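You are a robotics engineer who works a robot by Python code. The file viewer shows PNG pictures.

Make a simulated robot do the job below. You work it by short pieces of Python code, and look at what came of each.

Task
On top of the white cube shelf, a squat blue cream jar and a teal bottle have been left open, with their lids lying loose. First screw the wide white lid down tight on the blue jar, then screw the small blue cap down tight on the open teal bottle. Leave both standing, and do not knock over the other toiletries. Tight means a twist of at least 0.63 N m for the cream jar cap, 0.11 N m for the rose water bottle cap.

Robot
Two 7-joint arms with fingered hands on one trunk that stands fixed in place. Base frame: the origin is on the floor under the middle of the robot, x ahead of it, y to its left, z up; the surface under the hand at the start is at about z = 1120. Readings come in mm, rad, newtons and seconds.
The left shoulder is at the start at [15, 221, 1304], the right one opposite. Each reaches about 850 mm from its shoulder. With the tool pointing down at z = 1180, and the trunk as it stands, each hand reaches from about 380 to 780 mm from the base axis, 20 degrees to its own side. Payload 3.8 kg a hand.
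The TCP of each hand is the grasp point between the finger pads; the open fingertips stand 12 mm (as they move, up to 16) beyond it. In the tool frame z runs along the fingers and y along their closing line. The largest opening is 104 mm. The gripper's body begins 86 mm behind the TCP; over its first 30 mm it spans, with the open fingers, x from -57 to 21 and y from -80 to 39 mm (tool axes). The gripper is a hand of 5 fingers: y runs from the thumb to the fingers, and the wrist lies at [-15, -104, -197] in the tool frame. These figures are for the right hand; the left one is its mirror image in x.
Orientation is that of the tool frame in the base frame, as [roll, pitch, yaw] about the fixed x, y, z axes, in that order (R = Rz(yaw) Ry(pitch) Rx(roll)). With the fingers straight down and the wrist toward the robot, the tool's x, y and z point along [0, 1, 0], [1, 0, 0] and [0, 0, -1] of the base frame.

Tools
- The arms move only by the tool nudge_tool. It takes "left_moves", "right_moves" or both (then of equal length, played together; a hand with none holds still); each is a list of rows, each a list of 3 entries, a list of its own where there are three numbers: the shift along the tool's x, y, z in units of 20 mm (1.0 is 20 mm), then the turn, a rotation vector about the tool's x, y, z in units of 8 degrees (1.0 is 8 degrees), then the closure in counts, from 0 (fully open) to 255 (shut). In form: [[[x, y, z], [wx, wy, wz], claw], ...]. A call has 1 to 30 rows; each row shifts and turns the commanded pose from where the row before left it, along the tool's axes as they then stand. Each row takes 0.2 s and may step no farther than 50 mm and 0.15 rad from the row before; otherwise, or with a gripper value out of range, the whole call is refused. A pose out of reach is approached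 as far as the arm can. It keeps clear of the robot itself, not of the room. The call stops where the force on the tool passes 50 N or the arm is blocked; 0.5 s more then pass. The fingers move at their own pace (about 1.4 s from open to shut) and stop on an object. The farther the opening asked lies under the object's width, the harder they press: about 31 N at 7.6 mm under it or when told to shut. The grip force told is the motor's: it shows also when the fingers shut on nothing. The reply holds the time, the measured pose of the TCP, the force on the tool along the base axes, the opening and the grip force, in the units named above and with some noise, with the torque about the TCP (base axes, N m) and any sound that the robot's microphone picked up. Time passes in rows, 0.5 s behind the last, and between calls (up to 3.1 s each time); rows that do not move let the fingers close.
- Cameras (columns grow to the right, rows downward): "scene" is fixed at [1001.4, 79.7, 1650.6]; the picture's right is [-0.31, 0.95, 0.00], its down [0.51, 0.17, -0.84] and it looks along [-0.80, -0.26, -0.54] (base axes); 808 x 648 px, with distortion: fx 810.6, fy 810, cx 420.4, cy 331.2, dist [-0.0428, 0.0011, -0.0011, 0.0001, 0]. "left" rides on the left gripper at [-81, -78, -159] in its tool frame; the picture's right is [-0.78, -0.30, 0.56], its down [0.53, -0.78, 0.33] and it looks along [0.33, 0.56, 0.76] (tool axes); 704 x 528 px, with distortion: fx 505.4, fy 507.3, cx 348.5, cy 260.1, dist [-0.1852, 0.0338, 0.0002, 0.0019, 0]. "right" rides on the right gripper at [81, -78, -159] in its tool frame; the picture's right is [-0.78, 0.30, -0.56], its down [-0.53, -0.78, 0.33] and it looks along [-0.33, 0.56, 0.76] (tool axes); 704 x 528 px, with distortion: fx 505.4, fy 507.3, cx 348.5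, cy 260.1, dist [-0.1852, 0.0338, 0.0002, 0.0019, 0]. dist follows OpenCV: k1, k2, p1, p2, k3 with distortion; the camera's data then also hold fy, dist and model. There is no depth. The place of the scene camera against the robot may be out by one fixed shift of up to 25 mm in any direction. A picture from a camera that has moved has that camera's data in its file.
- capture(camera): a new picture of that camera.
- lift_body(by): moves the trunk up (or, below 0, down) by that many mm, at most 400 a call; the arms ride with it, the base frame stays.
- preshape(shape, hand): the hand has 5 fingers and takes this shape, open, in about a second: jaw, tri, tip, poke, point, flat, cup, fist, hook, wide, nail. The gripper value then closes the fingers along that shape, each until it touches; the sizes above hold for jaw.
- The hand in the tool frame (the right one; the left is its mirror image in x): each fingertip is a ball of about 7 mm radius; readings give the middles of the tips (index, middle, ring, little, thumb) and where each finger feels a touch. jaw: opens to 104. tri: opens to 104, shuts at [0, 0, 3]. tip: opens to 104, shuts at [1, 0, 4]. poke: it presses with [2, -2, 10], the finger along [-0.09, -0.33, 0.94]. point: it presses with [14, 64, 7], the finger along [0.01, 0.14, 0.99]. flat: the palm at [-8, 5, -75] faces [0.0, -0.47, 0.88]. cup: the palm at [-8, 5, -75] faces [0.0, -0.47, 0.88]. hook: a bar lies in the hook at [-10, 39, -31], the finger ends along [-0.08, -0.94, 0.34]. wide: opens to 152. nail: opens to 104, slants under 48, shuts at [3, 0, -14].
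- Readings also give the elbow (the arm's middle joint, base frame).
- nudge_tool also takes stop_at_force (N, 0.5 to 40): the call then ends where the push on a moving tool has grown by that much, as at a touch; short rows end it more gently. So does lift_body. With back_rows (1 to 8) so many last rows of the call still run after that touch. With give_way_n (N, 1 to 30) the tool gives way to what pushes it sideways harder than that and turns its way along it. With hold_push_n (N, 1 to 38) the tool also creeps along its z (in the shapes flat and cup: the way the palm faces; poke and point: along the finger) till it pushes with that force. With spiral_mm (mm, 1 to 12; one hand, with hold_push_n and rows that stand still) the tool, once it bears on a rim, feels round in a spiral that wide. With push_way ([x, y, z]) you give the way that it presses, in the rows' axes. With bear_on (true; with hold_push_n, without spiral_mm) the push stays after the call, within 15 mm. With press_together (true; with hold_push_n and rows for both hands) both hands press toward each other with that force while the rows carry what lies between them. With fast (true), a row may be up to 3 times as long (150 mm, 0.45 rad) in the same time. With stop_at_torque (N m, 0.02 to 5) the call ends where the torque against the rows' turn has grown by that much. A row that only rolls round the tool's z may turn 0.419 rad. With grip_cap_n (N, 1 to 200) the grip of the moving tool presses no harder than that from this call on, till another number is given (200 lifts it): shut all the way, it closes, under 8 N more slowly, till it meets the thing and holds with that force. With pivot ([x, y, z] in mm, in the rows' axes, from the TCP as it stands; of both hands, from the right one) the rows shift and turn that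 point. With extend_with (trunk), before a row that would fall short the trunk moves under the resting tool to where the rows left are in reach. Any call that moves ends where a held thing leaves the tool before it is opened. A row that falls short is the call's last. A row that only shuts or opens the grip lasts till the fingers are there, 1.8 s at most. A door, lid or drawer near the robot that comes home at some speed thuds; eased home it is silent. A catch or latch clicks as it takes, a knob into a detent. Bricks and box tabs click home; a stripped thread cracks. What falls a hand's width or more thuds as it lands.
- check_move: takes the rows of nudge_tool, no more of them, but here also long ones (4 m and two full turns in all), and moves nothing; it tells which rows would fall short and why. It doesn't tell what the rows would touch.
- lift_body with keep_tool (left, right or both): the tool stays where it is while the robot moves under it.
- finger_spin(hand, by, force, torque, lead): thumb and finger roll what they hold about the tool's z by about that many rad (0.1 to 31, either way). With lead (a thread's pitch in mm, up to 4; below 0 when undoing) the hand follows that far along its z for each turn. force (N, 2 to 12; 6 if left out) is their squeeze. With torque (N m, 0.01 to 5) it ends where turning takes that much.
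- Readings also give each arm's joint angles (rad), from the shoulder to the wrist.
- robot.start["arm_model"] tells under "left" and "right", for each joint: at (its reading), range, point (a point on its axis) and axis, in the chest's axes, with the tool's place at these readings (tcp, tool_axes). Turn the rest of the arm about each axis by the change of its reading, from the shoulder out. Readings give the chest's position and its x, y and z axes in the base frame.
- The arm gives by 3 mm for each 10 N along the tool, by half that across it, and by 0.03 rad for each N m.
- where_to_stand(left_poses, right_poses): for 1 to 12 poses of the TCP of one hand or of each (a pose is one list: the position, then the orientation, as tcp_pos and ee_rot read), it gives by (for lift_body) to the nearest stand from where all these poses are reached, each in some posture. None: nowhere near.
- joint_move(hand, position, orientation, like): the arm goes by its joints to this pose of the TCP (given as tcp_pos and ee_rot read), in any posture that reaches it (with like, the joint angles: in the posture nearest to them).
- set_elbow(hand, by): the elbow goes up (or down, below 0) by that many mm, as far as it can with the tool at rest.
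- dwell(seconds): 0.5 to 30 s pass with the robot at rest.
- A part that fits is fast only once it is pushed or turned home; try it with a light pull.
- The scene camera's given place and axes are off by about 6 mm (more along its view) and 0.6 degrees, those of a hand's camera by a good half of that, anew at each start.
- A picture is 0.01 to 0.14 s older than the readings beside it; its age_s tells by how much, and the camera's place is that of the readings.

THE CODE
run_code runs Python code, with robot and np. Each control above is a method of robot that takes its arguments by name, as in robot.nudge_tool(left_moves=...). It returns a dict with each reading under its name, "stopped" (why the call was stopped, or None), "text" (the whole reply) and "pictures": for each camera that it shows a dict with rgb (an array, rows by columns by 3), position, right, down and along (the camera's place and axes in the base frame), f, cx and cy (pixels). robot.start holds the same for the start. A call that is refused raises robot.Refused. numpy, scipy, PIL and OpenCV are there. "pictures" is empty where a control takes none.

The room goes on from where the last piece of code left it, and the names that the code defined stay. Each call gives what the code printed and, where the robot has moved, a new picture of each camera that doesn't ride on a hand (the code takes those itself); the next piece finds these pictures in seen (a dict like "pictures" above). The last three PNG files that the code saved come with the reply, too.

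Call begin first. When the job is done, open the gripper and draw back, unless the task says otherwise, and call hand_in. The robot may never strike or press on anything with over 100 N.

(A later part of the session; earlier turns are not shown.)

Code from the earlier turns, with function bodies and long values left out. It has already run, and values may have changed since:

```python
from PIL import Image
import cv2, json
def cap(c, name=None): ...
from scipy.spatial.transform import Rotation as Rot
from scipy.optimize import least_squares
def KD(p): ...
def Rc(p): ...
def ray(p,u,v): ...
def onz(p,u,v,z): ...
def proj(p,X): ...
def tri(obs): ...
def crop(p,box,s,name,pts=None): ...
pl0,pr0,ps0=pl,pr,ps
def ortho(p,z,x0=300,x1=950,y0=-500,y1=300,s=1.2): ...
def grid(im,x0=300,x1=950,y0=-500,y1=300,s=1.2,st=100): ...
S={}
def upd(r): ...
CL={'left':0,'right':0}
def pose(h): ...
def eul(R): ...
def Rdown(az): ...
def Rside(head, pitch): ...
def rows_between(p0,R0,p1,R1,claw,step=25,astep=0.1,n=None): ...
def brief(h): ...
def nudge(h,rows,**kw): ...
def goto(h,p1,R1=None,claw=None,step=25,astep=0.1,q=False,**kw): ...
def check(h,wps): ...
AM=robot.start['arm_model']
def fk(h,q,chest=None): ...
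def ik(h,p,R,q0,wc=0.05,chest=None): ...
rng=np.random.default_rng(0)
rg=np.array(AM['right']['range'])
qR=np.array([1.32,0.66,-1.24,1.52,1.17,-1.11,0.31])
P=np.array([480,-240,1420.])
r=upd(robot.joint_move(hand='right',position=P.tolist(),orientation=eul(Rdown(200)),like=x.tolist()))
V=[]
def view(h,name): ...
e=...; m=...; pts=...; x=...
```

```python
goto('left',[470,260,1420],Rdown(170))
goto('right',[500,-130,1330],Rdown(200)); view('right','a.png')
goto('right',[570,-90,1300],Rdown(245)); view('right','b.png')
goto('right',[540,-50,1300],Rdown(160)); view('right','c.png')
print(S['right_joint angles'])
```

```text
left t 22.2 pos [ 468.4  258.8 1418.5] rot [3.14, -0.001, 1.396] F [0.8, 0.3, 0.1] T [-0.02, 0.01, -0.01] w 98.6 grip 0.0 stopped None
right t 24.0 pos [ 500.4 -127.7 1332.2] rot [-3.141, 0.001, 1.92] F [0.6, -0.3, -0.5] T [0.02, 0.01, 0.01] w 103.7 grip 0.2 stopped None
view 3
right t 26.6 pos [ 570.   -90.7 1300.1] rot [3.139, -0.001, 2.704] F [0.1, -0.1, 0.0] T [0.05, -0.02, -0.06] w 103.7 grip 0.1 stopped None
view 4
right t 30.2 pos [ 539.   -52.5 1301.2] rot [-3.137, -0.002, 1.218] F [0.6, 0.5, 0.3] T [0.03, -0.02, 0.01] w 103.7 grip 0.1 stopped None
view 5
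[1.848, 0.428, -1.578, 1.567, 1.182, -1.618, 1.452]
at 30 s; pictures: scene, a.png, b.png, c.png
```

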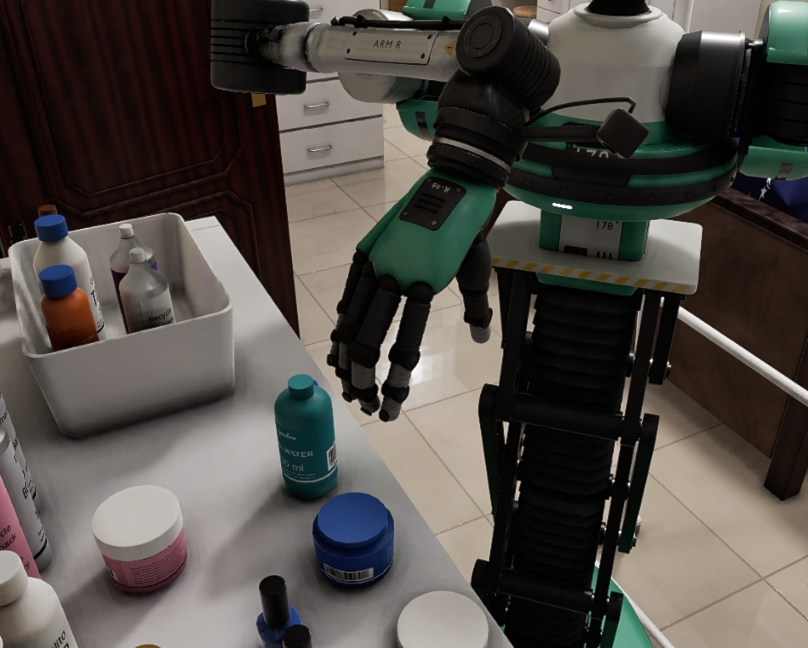

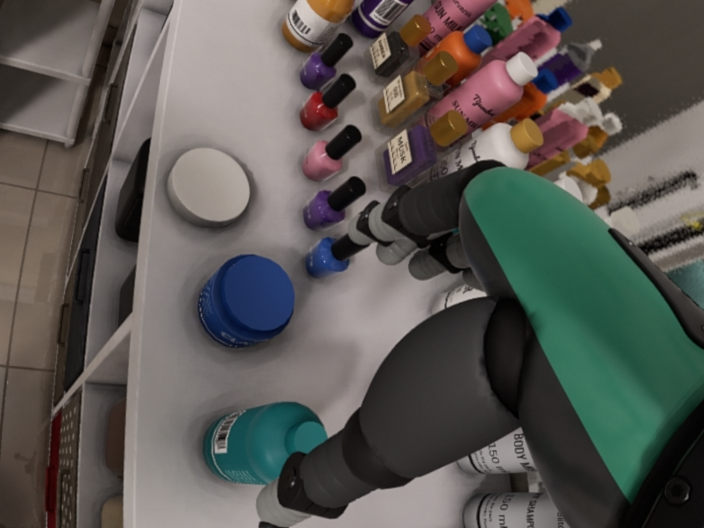

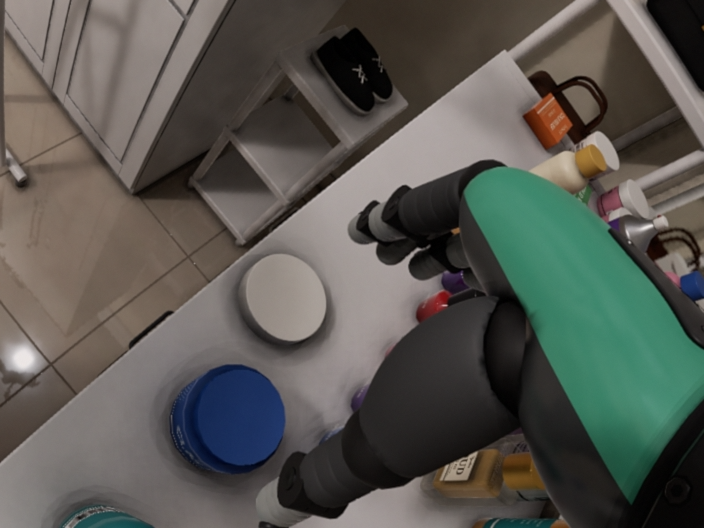

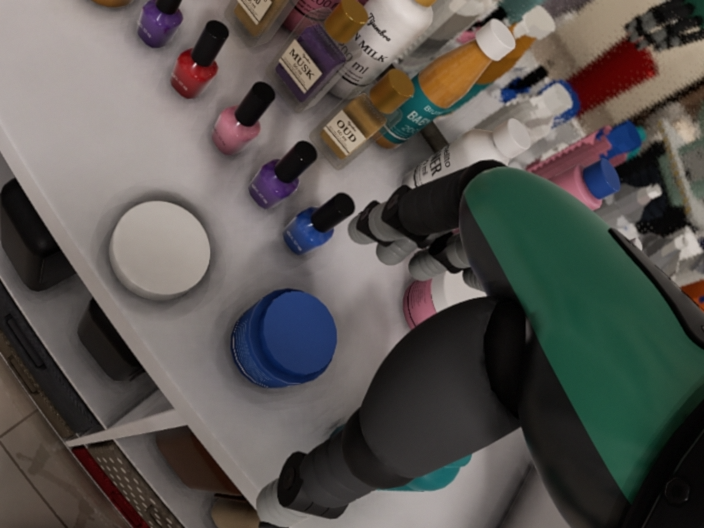

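```python
goto('right',[450,-150,1335],Rdown(160)); view('right','a.png')
goto('right',[400,-230,1340],Rdown(185)); view('right','b.png')
goto('right',[470,-240,1340],Rdown(245)); view('right','c.png')
print(S['right_joint angles'])
```

```text
right t 32.6 pos [ 449.3 -149.8 1333.5] rot [3.139, 0.004, 1.226] F [-0.2, -0.2, 0.7] T [0.02, -0.02, 0.01] w 103.7 grip 0.0 stopped None
view 6
right t 34.2 pos [ 399.7 -229.3 1339.6] rot [3.141, 0.002, 1.655] F [-0.4, -0.3, -0.1] T [-0.01, 0.03, 0.02] w 103.7 grip 0.0 stopped None
view 7
right t 36.8 pos [ 472.  -239.3 1339.3] rot [3.141, -0.006, 2.707] F [-0.3, 0.3, -0.2] T [-0.01, 0.02, 0.03] w 103.7 grip 0.1 stopped None
view 8
[1.784, 1.103, -1.398, 1.595, 2.049, -1.391, -0.581]
at 37 s; pictures: scene, a.png, b.png, c.png
```

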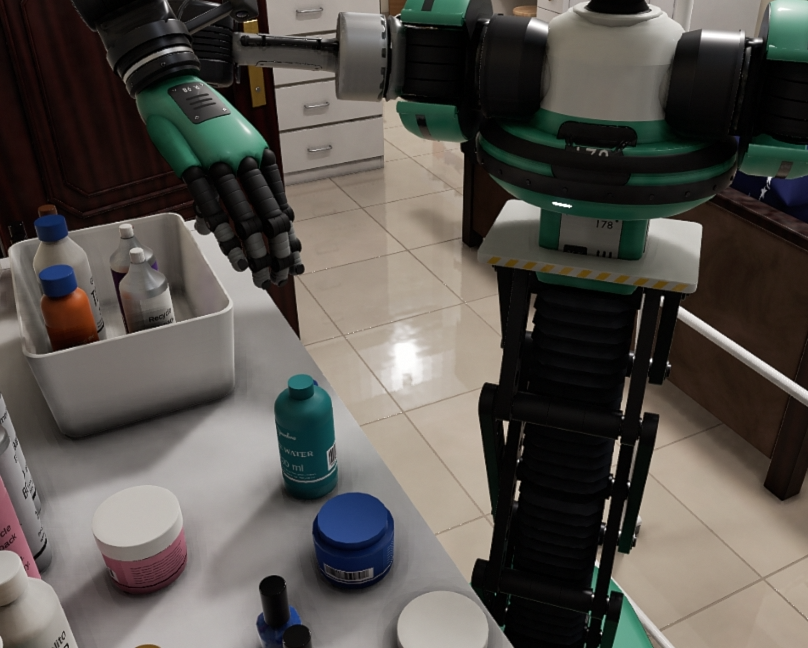

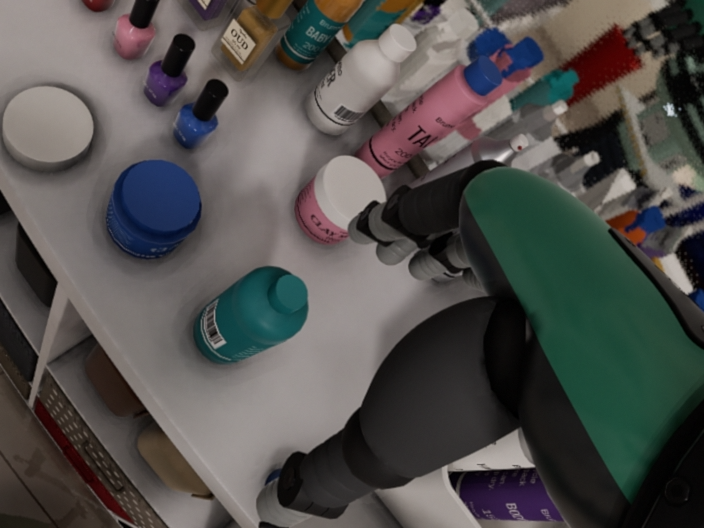

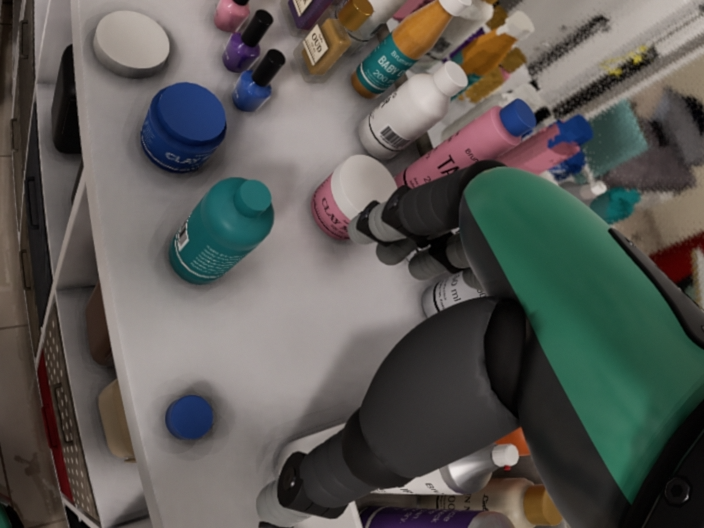

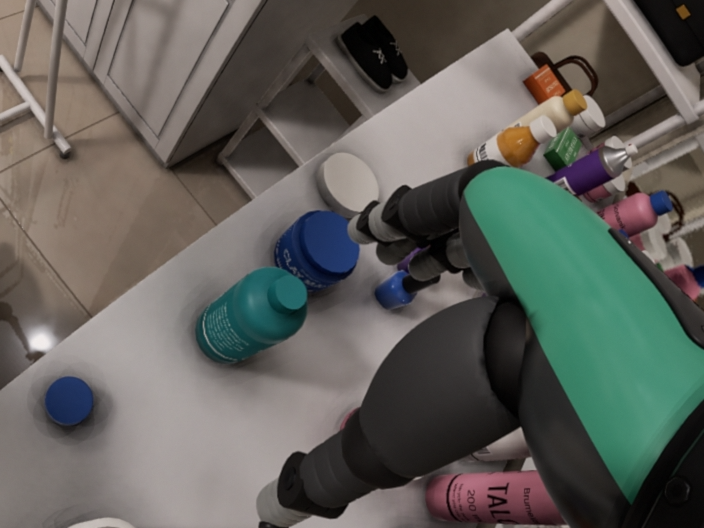

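```python
from scipy.ndimage import map_coordinates, gaussian_filter, gaussian_filter1d
CAL={'left':np.zeros(6),'right':np.zeros(6)}
def corr(p,cal=None):
    if 'hand' not in p: return p
    c=CAL[p['hand']] if cal is None else cal
    R=Rc(p); q=dict(p)
    q['position']=np.array(p['position'])+R@c[:3]
    R2=R@Rot.from_rotvec(np.radians(c[3:])).as_matrix()
    q['right'],q['down'],q['along']=R2.T; return q
def circ(c,n=72):
    a=np.linspace(0,2*np.pi,n,endpoint=False)
    return np.stack([c[0]+c[3]*np.cos(a),c[1]+c[3]*np.sin(a),np.full(n,c[2])],1)
def edges(p,c,win=5,n=72,thr=7):
    q=corr(p); uv=proj(q,circ(c,n)); ctr=proj(q,c[:3])[0]
    tg=np.roll(uv,-1,0)-np.roll(uv,1,0); nr=np.stack([tg[:,1],-tg[:,0]],1); nr/=np.linalg.norm(nr,axis=1)[:,None]
    if np.mean(np.sum(nr*(uv-ctr),1))<0: nr=-nr
    if 'sm' not in p: p['sm']=gaussian_filter(p['rgb'].astype(float),(0.6,0.6,0))
    s=np.arange(-win-2,win+2,0.2); out=[]
    H,W=p['rgb'].shape[:2]
    for u,nn in zip(uv,nr):
        P=u+s[:,None]*nn
        if P.min()<1 or P[:,0].max()>W-2 or P[:,1].max()>H-2: continue
        pr_=np.stack([map_coordinates(p['sm'][...,k],[P[:,1],P[:,0]],order=1) for k in range(3)],1)
        pr_=gaussian_filter1d(pr_,2,axis=0,mode='nearest')
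        g=np.linalg.norm(np.gradient(pr_,0.2,axis=0),axis=1)
        for i in range(8,len(s)-8):
            if g[i]>thr*0.5 and g[i]>=g[i-5:i+6].max():
                out.append(P[i]); break
    return np.array(out).reshape(-1,2)
def cres(q,c,E):
    K,D=KD(q)
    x=cv2.undistortPointsIter(E.reshape(-1,1,2),K,D,None,None,(3,30,1e-9)).reshape(-1,2)
    d=np.c_[x,np.ones(len(x))]@Rc(q).T; o=q['position']
    t=(c[2]-o[2])/d[:,2]; X=o+d*t[:,None]
    return (np.hypot(X[:,0]-c[0],X[:,1]-c[1])-c[3])*q['f']/t
OBJ={'jar':np.array([582.3,-100.7,1173.7,30.]),'lid':np.array([633.6,-11,1138.5,33.]),'bot':np.array([510,-172,1240,11.]),'cap':np.array([397,-235,1135,15.])}
seeds={'jar':{1:(77,124),2:(153,210),3:(258,292),4:(240,416),5:(299,334),6:(162,196),7:(190,113)},
 'lid':{1:(32,63),2:(125,130),3:(209,184),4:(285,297),5:(162,248),6:(48,124),7:(132,40)},
 'bot':{1:(117,193),2:(162,307),6:(290,292),7:(254,195),8:(290,293)},
 'cap':{1:(88,380),2:(77,488),7:(189,417),8:(69,401)}}
names=list(OBJ)
def f(x):
    r=[]
    for i,n in enumerate(names):
        for k,uv in seeds[n].items(): r+=list(proj(corr(V[k],x[:6]),x[6+3*i:9+3*i])[0]-uv)
    return np.r_[r,x[:3]/3,x[3:6]/0.35]
s=least_squares(f,np.r_[np.zeros(6),np.concatenate([OBJ[n][:3] for n in names])]); print(s.x[:6],s.x[6:].reshape(-1,3),np.abs(s.fun).max(),s.fun.std())
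CAL['right']=s.x[:6]
for i,n in enumerate(names): OBJ[n][:3]=s.x[6+3*i:9+3*i]
def ba(win):
    ED={(n,k):edges(V[k],OBJ[n],win) for n in names for k in seeds[n]}
    def f(x):
        qs={k:corr(V[k],x[:6]) for k in set(k for n,k in ED)}
        r=[cres(qs[k],x[6+4*names.index(n):10+4*names.index(n)],E)*0.4 for (n,k),E in ED.items() if len(E)]
        return np.r_[np.concatenate(r),x[:3]/3*.3,x[3:6]/0.35*.3]
    s=least_squares(f,np.r_[CAL['right'],np.concatenate([OBJ[n] for n in names])],loss='soft_l1',f_scale=0.2)
    CAL['right']=s.x[:6]
    for i,n in enumerate(names): OBJ[n]=s.x[6+4*i:10+4*i]
    print(CAL['right'],OBJ,np.median(np.abs(s.fun))/0.4); return ED
for w in (4,3,2): ED=ba(w)
def tile(items,name,sz=60,sc=3,cols=6):
    ims=[]
    for p,c,E in items:
        q=corr(p); u,v=proj(q,c[:3])[0]; box=(int(u)-sz,int(v)-sz,int(u)+sz,int(v)+sz)
        a=np.array(Image.fromarray(p['rgb']).crop(box).resize((2*sz*sc,2*sz*sc),Image.BICUBIC))
        for uu,vv in proj(q,circ(c,36)): cv2.circle(a,(int(round((uu-box[0]+.5)*sc-.5)),int(round((vv-box[1]+.5)*sc-.5))),1,(255,0,0),-1)
        ims.append(a)
    while len(ims)%cols: ims.append(np.zeros_like(ims[0]))
    Image.fromarray(np.vstack([np.hstack(ims[i:i+cols]) for i in range(0,len(ims),cols)])).save(name)
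tile([(V[k],OBJ[n],None) for n in('jar','lid') for k in seeds[n] if k>1],'a.png',60,3,4)
tile([(V[k],OBJ[n],None) for n in('bot','cap') for k in seeds[n]],'b.png',35,4,5)
```

```text
[ 2.804  1.114  1.285 -0.03   0.192  0.013] [[ 584.048 -105.598 1171.323]
 [ 635.405  -14.909 1135.19 ]
 [ 510.755 -180.661 1234.96 ]
 [ 396.16  -240.618 1133.505]] 2.5928029955072134 0.9512799852090751
[10.589 -1.262 -5.091  0.175 -0.027  0.047] {'jar': array([ 584.506, -105.864, 1183.757,   28.431]), 'lid': array([ 635.476,  -15.576, 1149.638,   33.566]), 'bot': array([ 509.858, -181.106, 1249.172,   10.831]), 'cap': array([ 396.85 , -240.177, 1151.992,   15.336])} 0.6032649458264272
[ 8.518 -0.052 -3.144  0.23   0.068  0.031] {'jar': array([ 584.529, -106.218, 1182.547,   27.666]), 'lid': array([ 635.496,  -15.629, 1146.964,   33.576]), 'bot': array([ 509.888, -181.112, 1246.354,   10.854]), 'cap': array([ 396.959, -240.277, 1149.535,   15.32 ])} 0.5289625500964137
[ 8.25   0.026 -2.884  0.22   0.075  0.031] {'jar': array([ 584.575, -106.203, 1182.06 ,   27.641]), 'lid': array([ 635.482,  -15.624, 1146.525,   33.586]), 'bot': array([ 509.909, -181.116, 1245.876,   10.832]), 'cap': array([ 396.93 , -240.269, 1149.144,   15.305])} 0.4680932970686816
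at 37 s; pictures: a.png, b.png
```

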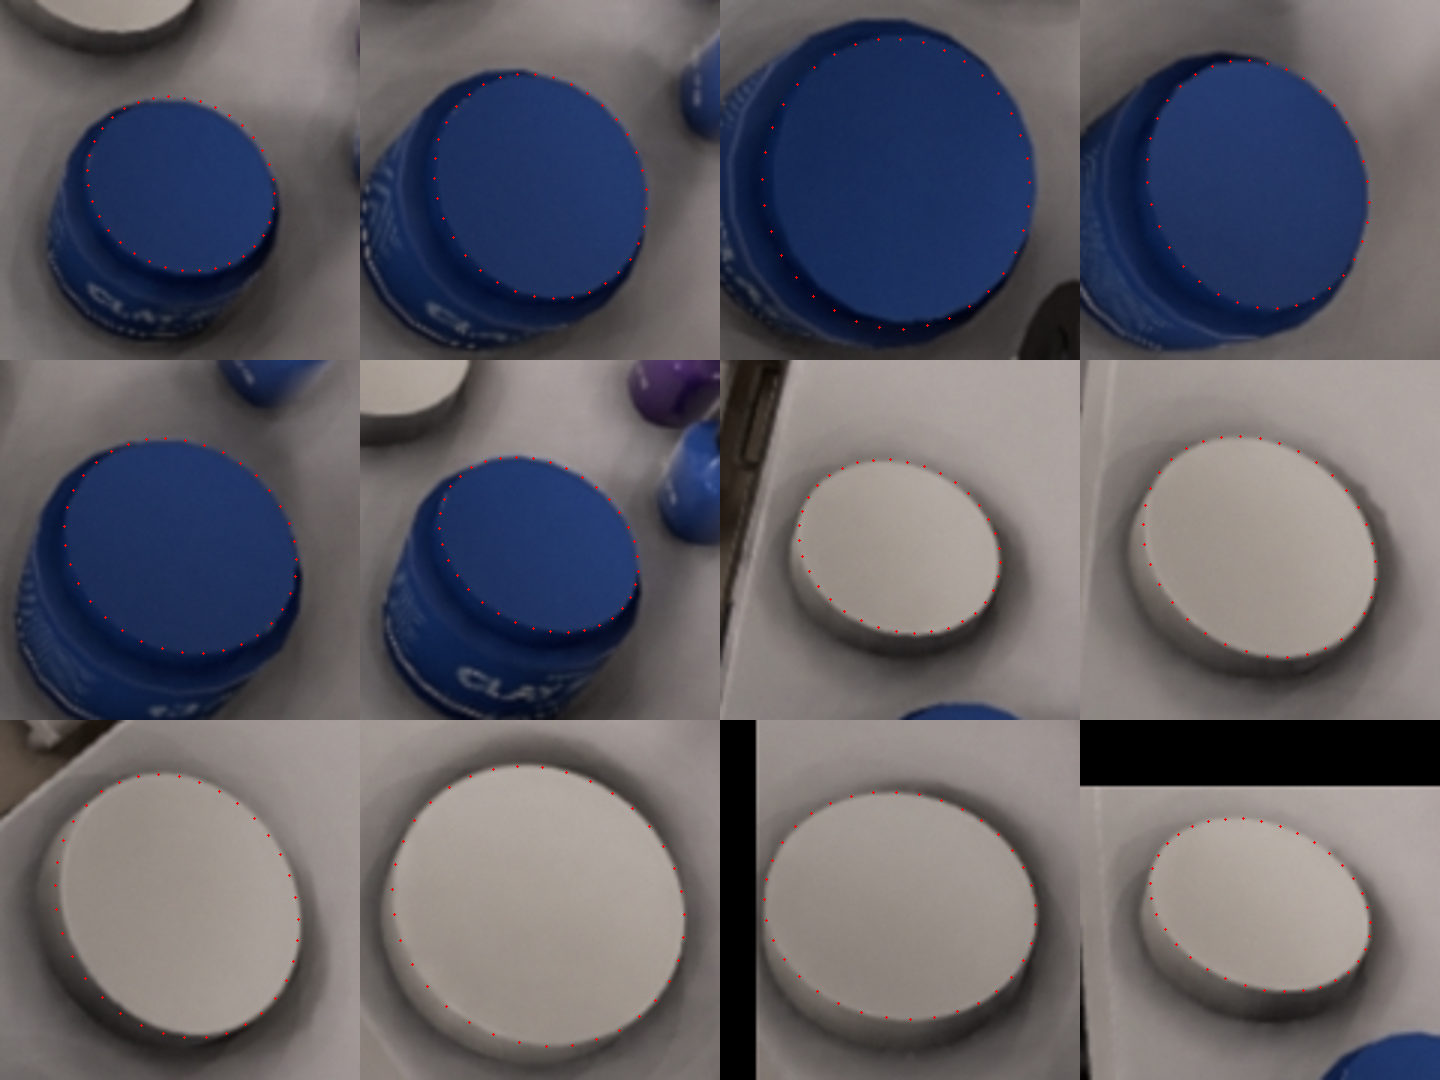

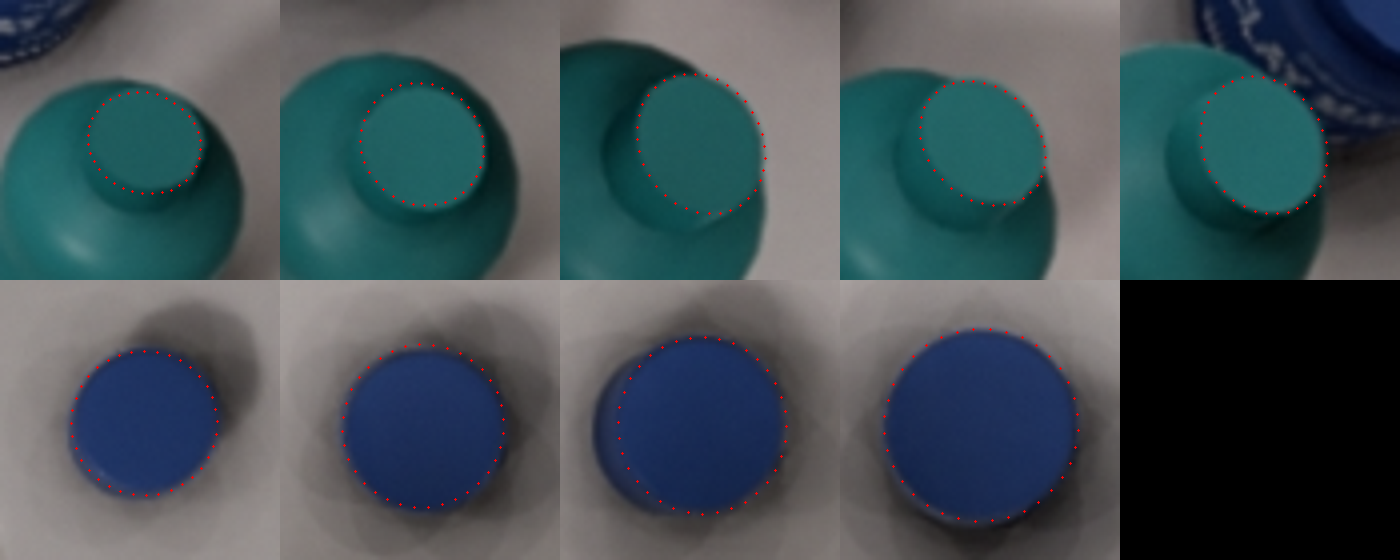

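```python
def ba2(win,names=names,seeds=seeds):
    ED={(n,k):edges(V[k],OBJ[n],win) for n in names for k in seeds[n]}
    ks=sorted(set(k for n,k in ED)); N=6+4*len(names)
    def f(x):
        qs={k:corr(V[k],x[:6]+np.r_[0,0,0,x[N+3*i:N+3*i+3]]) for i,k in enumerate(ks)}
        r=np.concatenate([cres(qs[k],x[6+4*names.index(n):10+4*names.index(n)],E) for (n,k),E in ED.items() if len(E)])
        r=np.sign(r)*np.sqrt(np.log1p((r/0.5)**2))*0.35
        return np.r_[r,x[:3]/2.0,x[3:6]/0.3,x[N:]/0.1]
    s=least_squares(f,np.r_[CAL['right'],np.concatenate([OBJ[n] for n in names]),np.zeros(3*len(ks))])
    CAL['right']=s.x[:6]
    for i,n in enumerate(names): OBJ[n]=s.x[6+4*i:10+4*i]
    print(CAL['right'],OBJ); print(s.x[N:].reshape(-1,3)); 
    C=np.linalg.inv(s.jac.T@s.jac); print(np.sqrt(np.diag(C))[:N]); return ED
ED=ba2(3)
ED=ba2(3)
# fingertips against the picture
p=V[5]; q=corr(p); tips=np.array(S['right_fingertips'])@p['Rt'].T+p['tcp']
crop(p,(230,170,500,528),3,'a.png',proj(q,tips))
print(proj(q,tips),proj(p,tips))
```

```text
[2.241 1.658 0.854 0.06  0.292 0.114] {'jar': array([ 584.905, -105.672, 1173.239,   27.753]), 'lid': array([ 636.658,  -14.762, 1136.865,   33.81 ]), 'bot': array([ 509.971, -180.494, 1237.313,   10.901]), 'cap': array([ 396.251, -239.75 , 1138.31 ,   15.423])}
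[[-0.12  -0.058 -0.062]
 [ 0.112  0.046  0.034]
 [ 0.059 -0.004  0.025]
 [-0.041 -0.033  0.034]
 [ 0.052 -0.026 -0.024]
 [ 0.005 -0.006 -0.028]
 [-0.092 -0.023  0.011]
 [ 0.032  0.136  0.022]]
[1.246 0.99  1.585 0.143 0.11  0.119 0.489 0.471 2.272 0.09  0.714 0.581 2.47  0.12  0.421 0.433 2.118 0.064 0.599 0.578 2.529 0.105]
[2.03  1.539 0.75  0.041 0.315 0.114] {'jar': array([ 584.942, -105.638, 1173.085,   27.769]), 'lid': array([ 636.773,  -14.706, 1136.6  ,   33.832]), 'bot': array([ 509.971, -180.423, 1237.203,   10.904]), 'cap': array([ 396.199, -239.733, 1138.077,   15.456])}
[[-0.114 -0.056 -0.069]
 [ 0.111  0.048  0.038]
 [ 0.059 -0.003  0.021]
 [-0.047 -0.03   0.041]
 [ 0.054 -0.032 -0.02 ]
 [-0.001 -0.008 -0.025]
 [-0.095 -0.025  0.007]
 [ 0.037  0.142  0.02 ]]
[1.236 0.987 1.581 0.142 0.109 0.119 0.487 0.468 2.269 0.089 0.712 0.577 2.465 0.119 0.421 0.43  2.117 0.064 0.597 0.577 2.527 0.104]
[[362.262 228.702]
 [392.819 249.628]
 [424.211 265.477]
 [473.983 271.127]
 [280.903 504.022]] [[369.667 231.977]
 [399.932 252.781]
 [431.1   268.576]
 [480.868 274.464]
 [289.6   506.764]]
at 37 s; pictures: a.png
```

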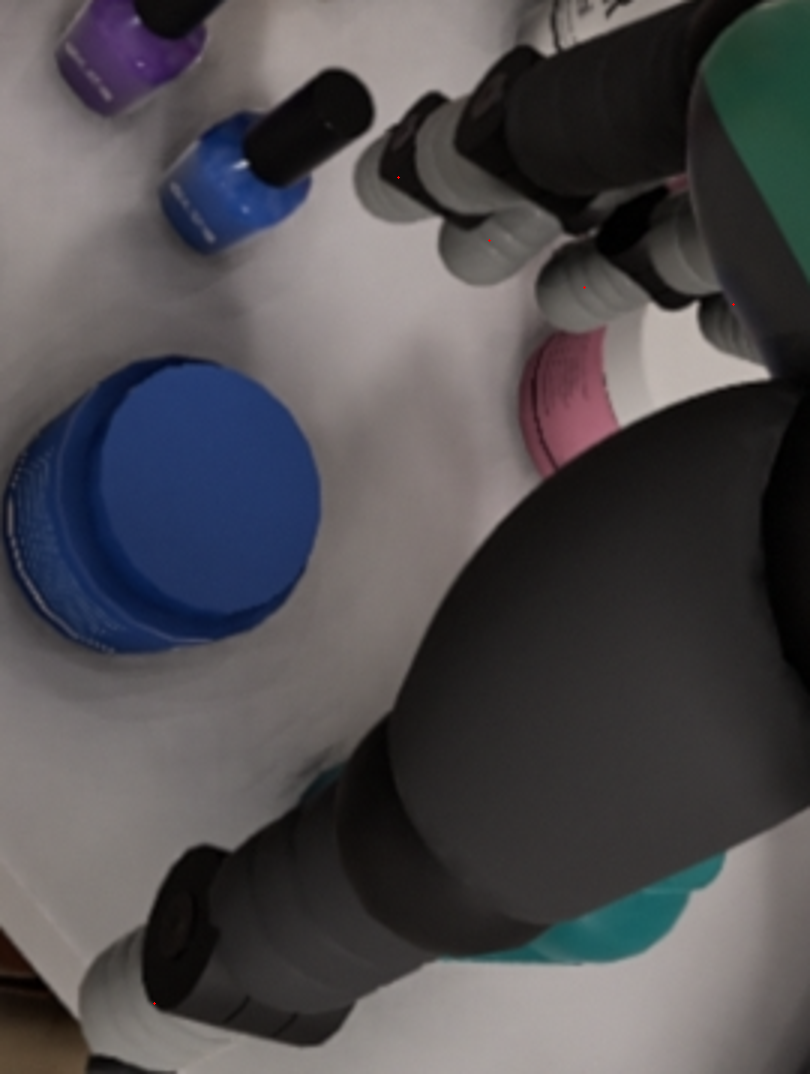

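```python
def settle(h,p,R,claw=None,n=2,tol=0.5,**kw):
    for i in range(n):
        p0,R0=pose(h)
        if np.linalg.norm(p0-p)<tol and np.linalg.norm(Rot.from_matrix(R0.T@R).as_rotvec())<0.004: break
        goto(h,p,R,claw,q=True,**kw)
    brief(h)
upd(robot.preshape(shape='tri',hand='right'))
L=OBJ['lid']
goto('right',[560,-100,1330],Rdown(215),claw=30)
goto('right',[L[0],L[1],1290],Rdown(200)); view('right','a.png')
goto('right',[L[0],L[1],1185],Rdown(200),step=15)
settle('right',np.array([L[0],L[1],1185]),Rdown(200))
print(S['right_fingertips'],S['right_joint angles'])
p=view('right','b.png')
crop(p,(150,200,450,528),3,'b.png',proj(corr(p),circ(OBJ['lid'])))
```

```text
right t 40.2 pos [ 561.1  -99.8 1328.2] rot [3.138, 0.006, 2.183] F [-0.3, 0.2, -0.5] T [0.01, -0.02, 0.0] w 92.1 grip 0.1 stopped None
right t 42.4 pos [ 638.5  -16.  1292.7] rot [-3.139, -0.002, 1.923] F [-0.9, 0.1, 0.4] T [0.0, -0.01, 0.01] w 92.1 grip 0.0 stopped None
view 9
right t 44.5 pos [ 633.8  -11.9 1182. ] rot [-3.139, -0.002, 1.923] F [0.5, 0.5, -0.4] T [-0.02, 0.01, 0.02] w 92.1 grip 0.0 stopped None
right t 45.6 pos [ 634.8  -15.1 1185.8] rot [3.137, -0.001, 1.923] F [-0.5, 0.6, 0.9] T [0.02, -0.01, -0.03] w 92.1 grip 0.0 stopped None
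[[9.3, 53.2, 4.7], [-9.3, 53.5, 3.7], [-25.1, -7.3, -54.5], [-35.8, -8.1, -62.2], [-0.1, -53.0, 3.5]] [1.655, 0.314, -1.703, 1.14, 1.346, -0.937, 0.586]
view 10
at 46 s; pictures: scene, a.png, b.png
```

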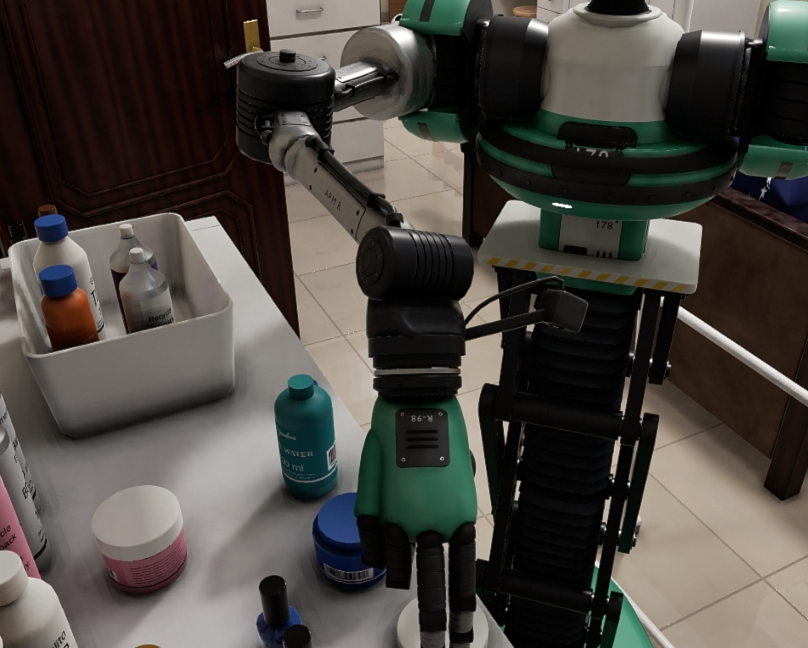

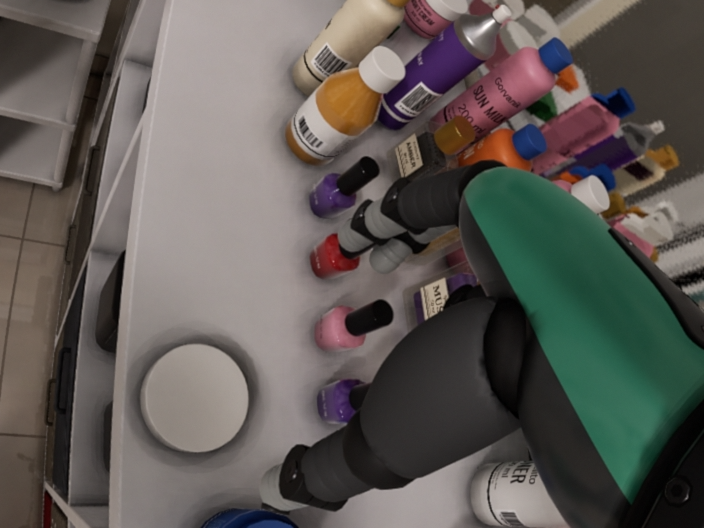

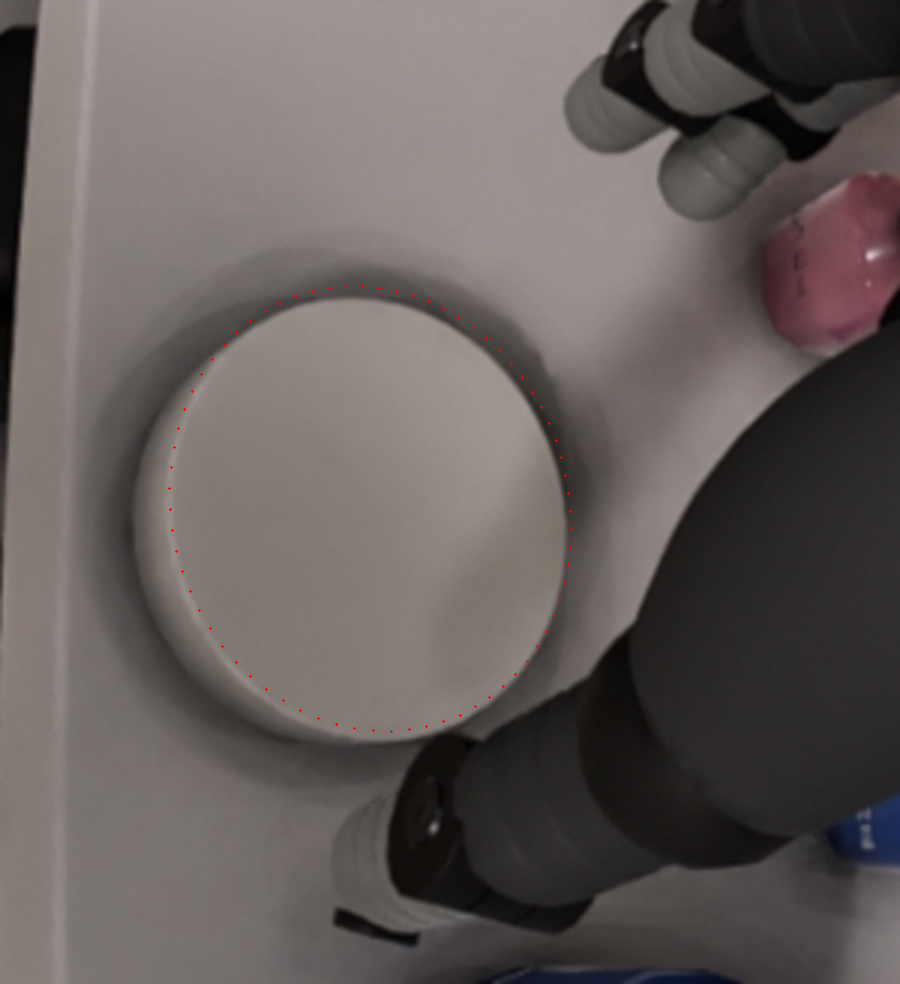

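```python
for i in range(3):
    upd(robot.dwell(seconds=0.5)); brief('right')
r=nudge('right',[[[0,0,0],[0,0,0],30]]); brief('right')
r=nudge('right',[[[0,0,0.25],[0,0,0],30]]*2); brief('right')
upd(robot.dwell(seconds=0.5)); brief('right')
upd(robot.dwell(seconds=0.5)); brief('right')
print(S['chest position'])
```

```text
right t 46.1 pos [ 634.9  -15.2 1185.8] rot [3.137, -0.001, 1.923] F [0.0, 0.0, -0.4] T [0.0, -0.04, -0.03] w 92.1 grip 0.1 stopped None
right t 46.6 pos [ 634.9  -15.3 1185.8] rot [3.137, -0.001, 1.923] F [-0.1, 0.0, 0.1] T [-0.02, 0.02, 0.0] w 92.1 grip 0.2 stopped None
right t 47.1 pos [ 634.9  -15.2 1185.8] rot [3.137, -0.001, 1.923] F [0.1, 0.2, 0.9] T [0.01, -0.01, 0.02] w 92.1 grip 0.1 stopped None
right t 47.3 pos [ 634.8  -15.2 1185.8] rot [3.137, -0.001, 1.923] F [0.3, -0.5, 0.1] T [0.02, 0.01, 0.02] w 92.1 grip 0.0 stopped None
right t 48.1 pos [ 635.5  -14.4 1176.9] rot [3.137, -0.001, 1.923] F [-0.6, 0.5, 0.5] T [-0.02, 0.02, 0.0] w 92.1 grip 0.1 stopped None
right t 48.6 pos [ 635.4  -14.3 1177. ] rot [3.137, -0.001, 1.923] F [-0.3, 0.0, -0.1] T [-0.01, -0.01, 0.0] w 92.1 grip 0.0 stopped None
right t 49.1 pos [ 635.5  -14.4 1177. ] rot [3.137, -0.001, 1.923] F [1.0, 0.0, -0.6] T [-0.01, 0.0, 0.02] w 92.1 grip 0.0 stopped None
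[-30.4, 0.6, 1378.7]
at 49 s; pictures: scene
```

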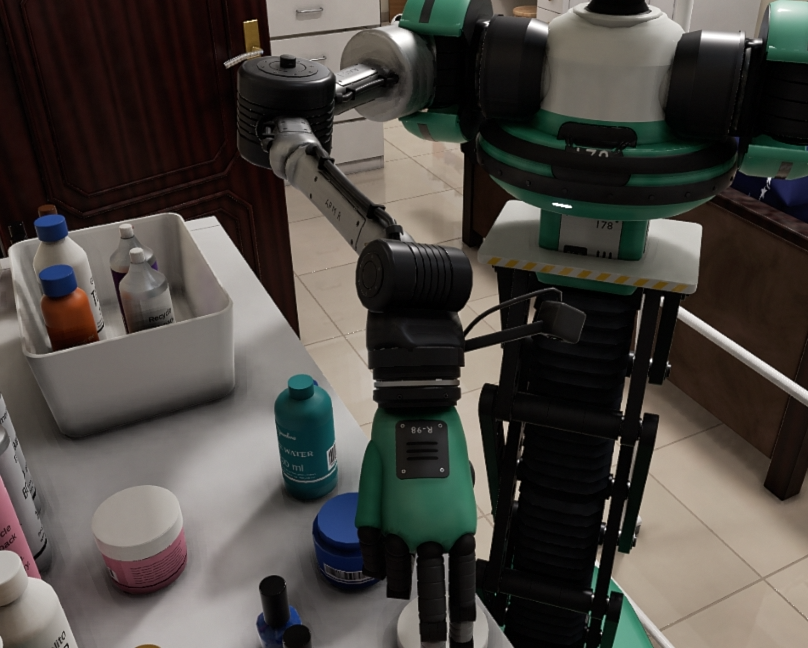

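```python
goto('right',[636.3,-15,1150],Rdown(200),step=10)
p=view('right','a.png')
p0,R0=pose('right')
r=goto('right',[636.3,-15,1124],Rdown(200),step=1.5,stop_at_force=2.5); print(r['text'])
p=view('right','b.png')
```

```text
right t 50.2 pos [ 638.4  -14.1 1148. ] rot [-3.142, -0.003, 1.916] F [-0.8, -0.4, 0.4] T [0.04, 0.0, -0.02] w 92.1 grip 0.1 stopped None
view 11
   ! stopped in row 15 (right hand): the force on the tool changed by as much as was asked; the commanded pose now lies on the row's line, as far along as the tool got
right t 53.7 pos [ 635.9  -15.5 1132. ] rot [3.138, 0.006, 1.919] F [0.6, -1.0, 1.4] T [0.0, -0.06, -0.03] w 92.3 grip 0.1 stopped stopped in row 15 (right hand): the force on the tool changed by as much as was asked; the commanded pose now lies on the row's line, as far along as the tool got
t: 53.7
left_tcp_pos: [469.5, 258.9, 1418.6]
left_ee_rot: [3.14, -0.001, 1.396]
left_ft_force: [0.4, 0.7, 0.1]
left_ft_torque: [-0.02, 0.03, -0.01]
left_width: 98.6
left_finger_force: 0.1
left_shape: tip
left_fingertips: [[0.4, 58.6, 1.7], [9.3, -3.9, -46.9], [24.8, -6.5, -54.7], [36.6, -8.2, -61.3], [0.5, -59.2, 2.0]]
left_joint angles: [1.632, 1.042, -0.93, 1.792, 1.403, -1.688, 0.508]
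left_elbow: [176.4, 460.8, 1409.6]
right_tcp_pos: [635.9, -15.5, 1132.0]
right_ee_rot: [3.138, 0.006, 1.919]
right_ft_force: [0.6, -1.0, 1.4]
right_ft_torque: [0.0, -0.06, -0.03]
right_width: 92.3
right_finger_force: 0.1
right_shape: tri
right_fingertips: [[9.3, 53.2, 4.7], [-9.3, 53.5, 3.7], [-25.1, -7.3, -54.5], [-35.8, -8.1, -62.2], [-0.7, -54.5, 2.9]]
right_touch: [-, [-11.0, 54.5, 11.6], -, -, -]
right_joint angles: [1.595, 0.295, -1.782, 1.115, 1.309, -0.838, 0.63]
right_elbow: [298.9, -276.8, 1381.8]
right joints allow a turn about the tool's z of: [1.222, -0.873]
trunk travel left (down, up): [-451.0, 5.0]
chest position: [-29.4, -0.1, 1380.4]
chest axes: [[1.0, 0.0, -0.0004], [0.0, 1.0, 0.0], [0.0004, 0.0, 1.0]]
stopped in row 15 (right hand): the force on the tool changed by as much as was asked; the commanded pose now lies on the row's line, as far along as the tool got
view 12
at 54 s; pictures: scene, a.png, b.png
```

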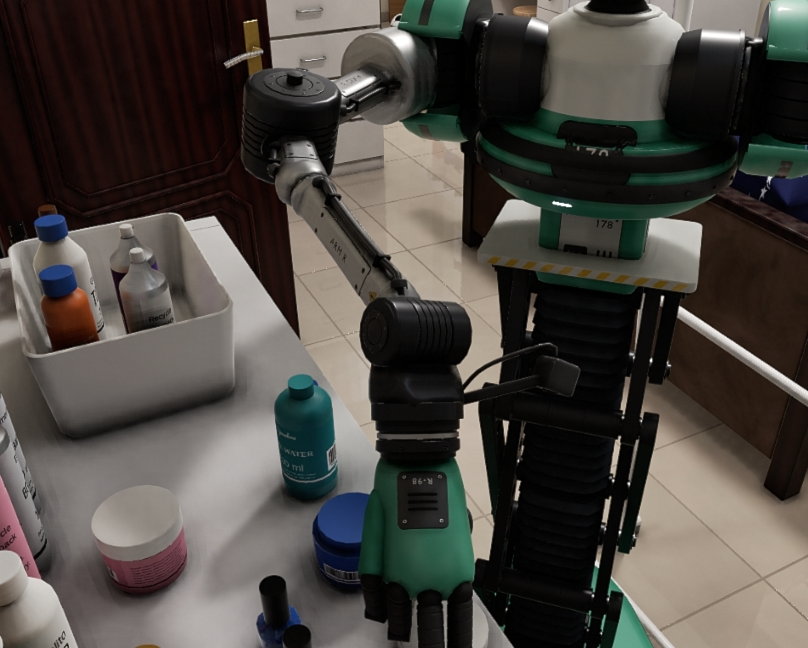

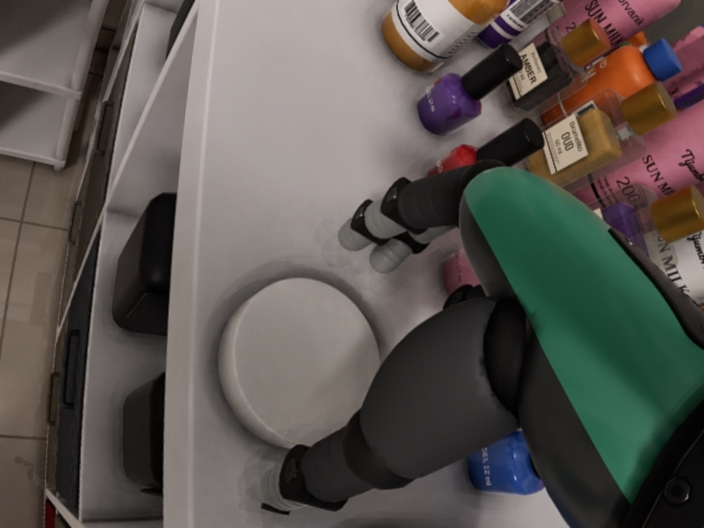

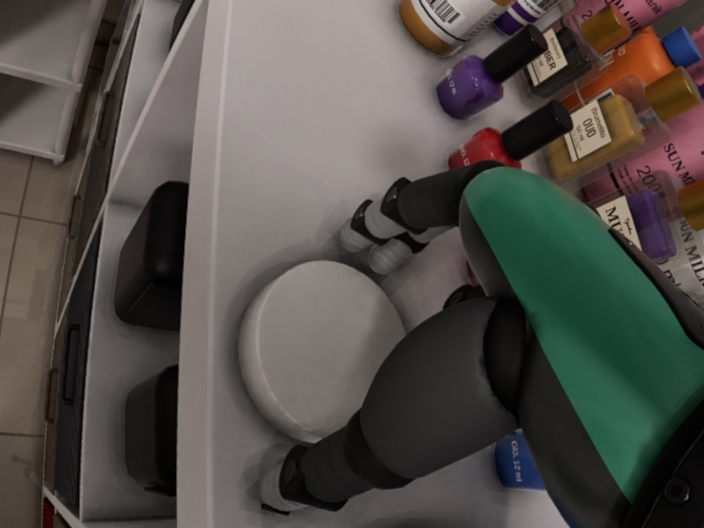

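```python
def show(h):
    brief(h); print('  tips',S[h+'_fingertips'],'touch',[l for l in S['text'].split('\n') if l.startswith(h+'_touch') or l.startswith(h+' joints allow') or l.startswith(h+'_mean')])
nudge('right',[[[0,0,-0.07],[0,0,0],30]]*2); show('right')
nudge('right',[[[0,0,0],[0,0,0],255]],grip_cap_n=8); show('right')
nudge('right',[[[0,0,0],[0,0,0],255]]*3,grip_cap_n=20); show('right')
p=view('right','a.png')
```

```text
right t 54.5 pos [ 637.   -15.1 1134.5] rot [3.14, 0.006, 1.92] F [0.7, 0.1, 0.0] T [0.02, 0.0, -0.04] w 92.9 grip 0.1 stopped None
  tips [[9.3, 53.2, 4.7], [-9.3, 53.5, 3.7], [-25.1, -7.3, -54.5], [-35.8, -8.1, -62.2], [-0.7, -54.5, 2.9]] touch ["right joints allow a turn about the tool's z of: [1.222, -0.873]"]
right t 56.2 pos [ 637.   -15.1 1134.6] rot [3.14, 0.004, 1.92] F [-0.4, -0.9, 0.8] T [0.01, 0.01, -0.02] w 63.9 grip 8.5 stopped None
  tips [[8.2, 36.3, 4.1], [-8.5, 35.2, 4.4], [-25.1, -7.3, -54.5], [-35.8, -8.1, -62.2], [0.0, -43.5, 3.0]] touch ['right_mean force: [-0.17, -0.18, 0.04]', 'right_touch: [[9.3, 30.5, 3.6], [-6.1, 30.1, 3.5], -, -, [-0.3, -36.7, 2.1]]', "right joints allow a turn about the tool's z of: [1.222, -0.873]"]
right t 57.1 pos [ 637.   -15.2 1134.5] rot [3.14, 0.004, 1.92] F [0.0, -0.2, 0.2] T [0.02, 0.0, 0.02] w 59.7 grip 19.3 stopped None
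  tips [[9.4, 35.4, 4.6], [-7.7, 34.2, 2.9], [-24.6, -7.1, -63.2], [-36.2, -6.4, -69.1], [-0.7, -41.4, 3.2]] touch ['right_mean force: [0.13, 0.19, 0.0]', 'right_touch: [[8.5, 29.5, 4.3], [-6.7, 30.1, 3.3], -, -, [0.0, -35.8, 1.9]]', "right joints allow a turn about the tool's z of: [1.222, -0.873]"]
view 13
at 57 s; pictures: scene, a.png
```

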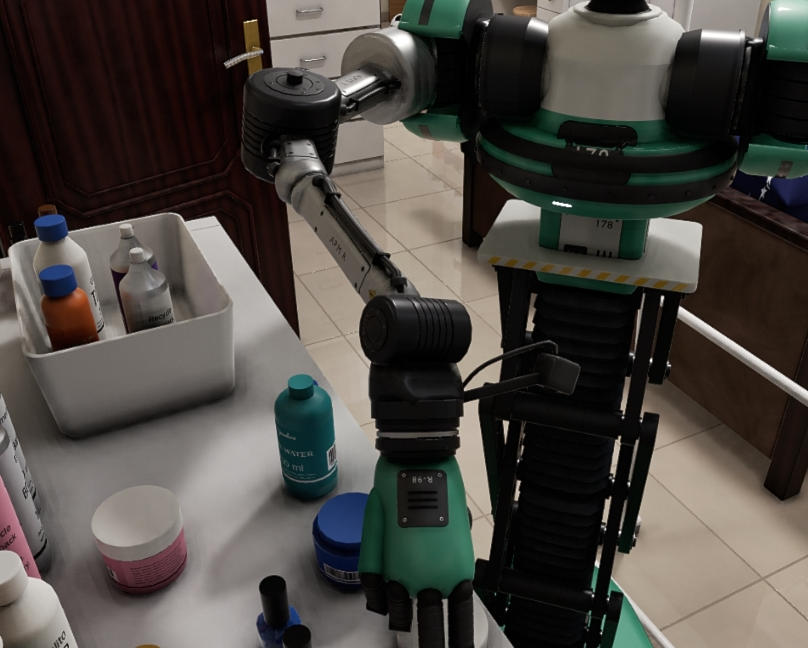

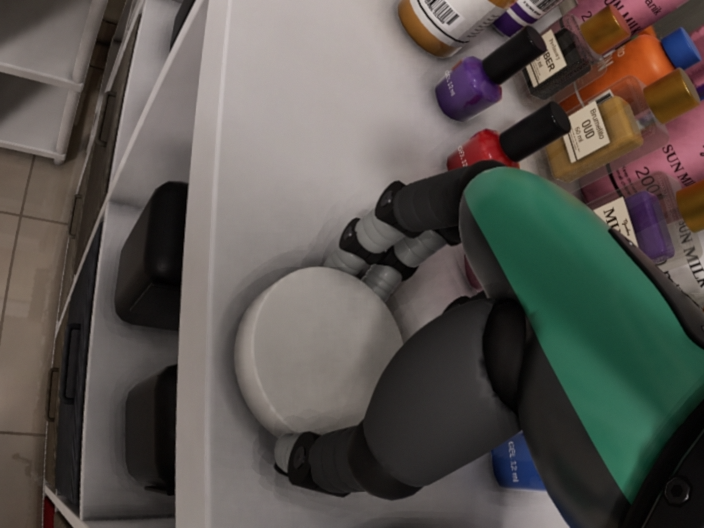

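```python
nudge('right',[[[0,0,0],[0,0,0],55]]); show('right')
nudge('right',[[[0,0,0.045],[0,0,0],55]]*2,stop_at_force=2.5); show('right')
nudge('right',[[[0,0,0],[0,0,0],255]],grip_cap_n=8); show('right')
nudge('right',[[[0,0,0],[0,0,0],255]]*3,grip_cap_n=22); show('right')
pg,Rg=pose('right')
p=view('right','a.png')
nudge('right',[[[0,0,-0.25],[0,0,0],255]]*2+[[[0,0,-0.75],[0,0,0],255]]*6); show('right')
p=view('right','b.png')
```

```text
right t 58.6 pos [ 637.   -15.2 1134.5] rot [3.14, 0.004, 1.92] F [-0.2, 0.1, 0.2] T [0.03, 0.04, 0.01] w 81.8 grip 0.0 stopped None
  tips [[9.0, 47.6, 4.2], [-8.1, 47.1, 4.3], [-25.0, -6.7, -56.0], [-36.7, -8.0, -63.4], [-0.2, -48.5, 3.5]] touch ['right_mean force: [-0.14, 0.16, -0.07]', "right joints allow a turn about the tool's z of: [1.222, -0.873]"]
right t 59.2 pos [ 636.4  -15.6 1131.8] rot [3.14, 0.004, 1.92] F [-0.3, -0.2, -0.1] T [-0.02, 0.0, 0.0] w 81.8 grip 0.1 stopped None
  tips [[9.0, 47.6, 4.2], [-8.1, 47.1, 4.3], [-25.4, -6.6, -54.4], [-35.0, -7.4, -61.9], [-0.2, -48.5, 3.5]] touch ["right joints allow a turn about the tool's z of: [1.222, -0.873]"]
right t 60.5 pos [ 636.3  -15.4 1131.9] rot [3.14, 0.004, 1.92] F [-0.5, 0.2, 0.1] T [0.03, -0.04, 0.0] w 62.1 grip 8.3 stopped None
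  tips [[8.6, 38.2, 3.5], [-7.7, 37.2, 4.5], [-26.0, -6.8, -56.2], [-36.3, -7.8, -62.9], [0.3, -39.8, 2.5]] touch ['right_mean force: [-0.12, 0.21, 0.14]', 'right_touch: [[7.4, 31.2, 3.6], [-6.5, 32.9, 6.4], -, -, [-0.5, -34.4, 2.3]]', "right joints allow a turn about the tool's z of: [1.222, -0.873]"]
right t 61.3 pos [ 636.3  -15.5 1131.8] rot [3.14, 0.004, 1.92] F [-0.6, 0.7, -0.1] T [-0.02, 0.03, -0.01] w 57.1 grip 21.9 stopped None
  tips [[9.7, 37.6, 4.8], [-8.4, 36.0, 4.2], [-24.9, -7.0, -62.5], [-35.7, -7.1, -68.3], [0.3, -37.9, 3.4]] touch ['right_mean force: [-0.02, 0.15, 0.36]', 'right_touch: [[9.6, 31.8, 3.4], [-7.1, 31.7, 4.7], -, -, [0.2, -34.5, 3.5]]', "right joints allow a turn about the tool's z of: [1.222, -0.873]"]
view 14
right t 63.3 pos [ 634.9  -15.9 1232.4] rot [3.14, 0.006, 1.92] F [0.4, 0.4, -0.5] T [-0.02, 0.02, -0.02] w 57.4 grip 21.8 stopped None
  tips [[8.6, 36.6, 4.1], [-8.4, 36.0, 4.2], [-24.9, -4.7, -65.4], [-36.3, -4.4, -71.8], [0.3, -37.9, 3.4]] touch ['right_touch: [[8.4, 32.1, 3.4], [-8.2, 32.7, 4.2], -, -, [-0.6, -33.9, 3.1]]', "right joints allow a turn about the tool's z of: [1.222, -0.873]"]
view 15
at 63 s; pictures: scene, a.png, b.png
```

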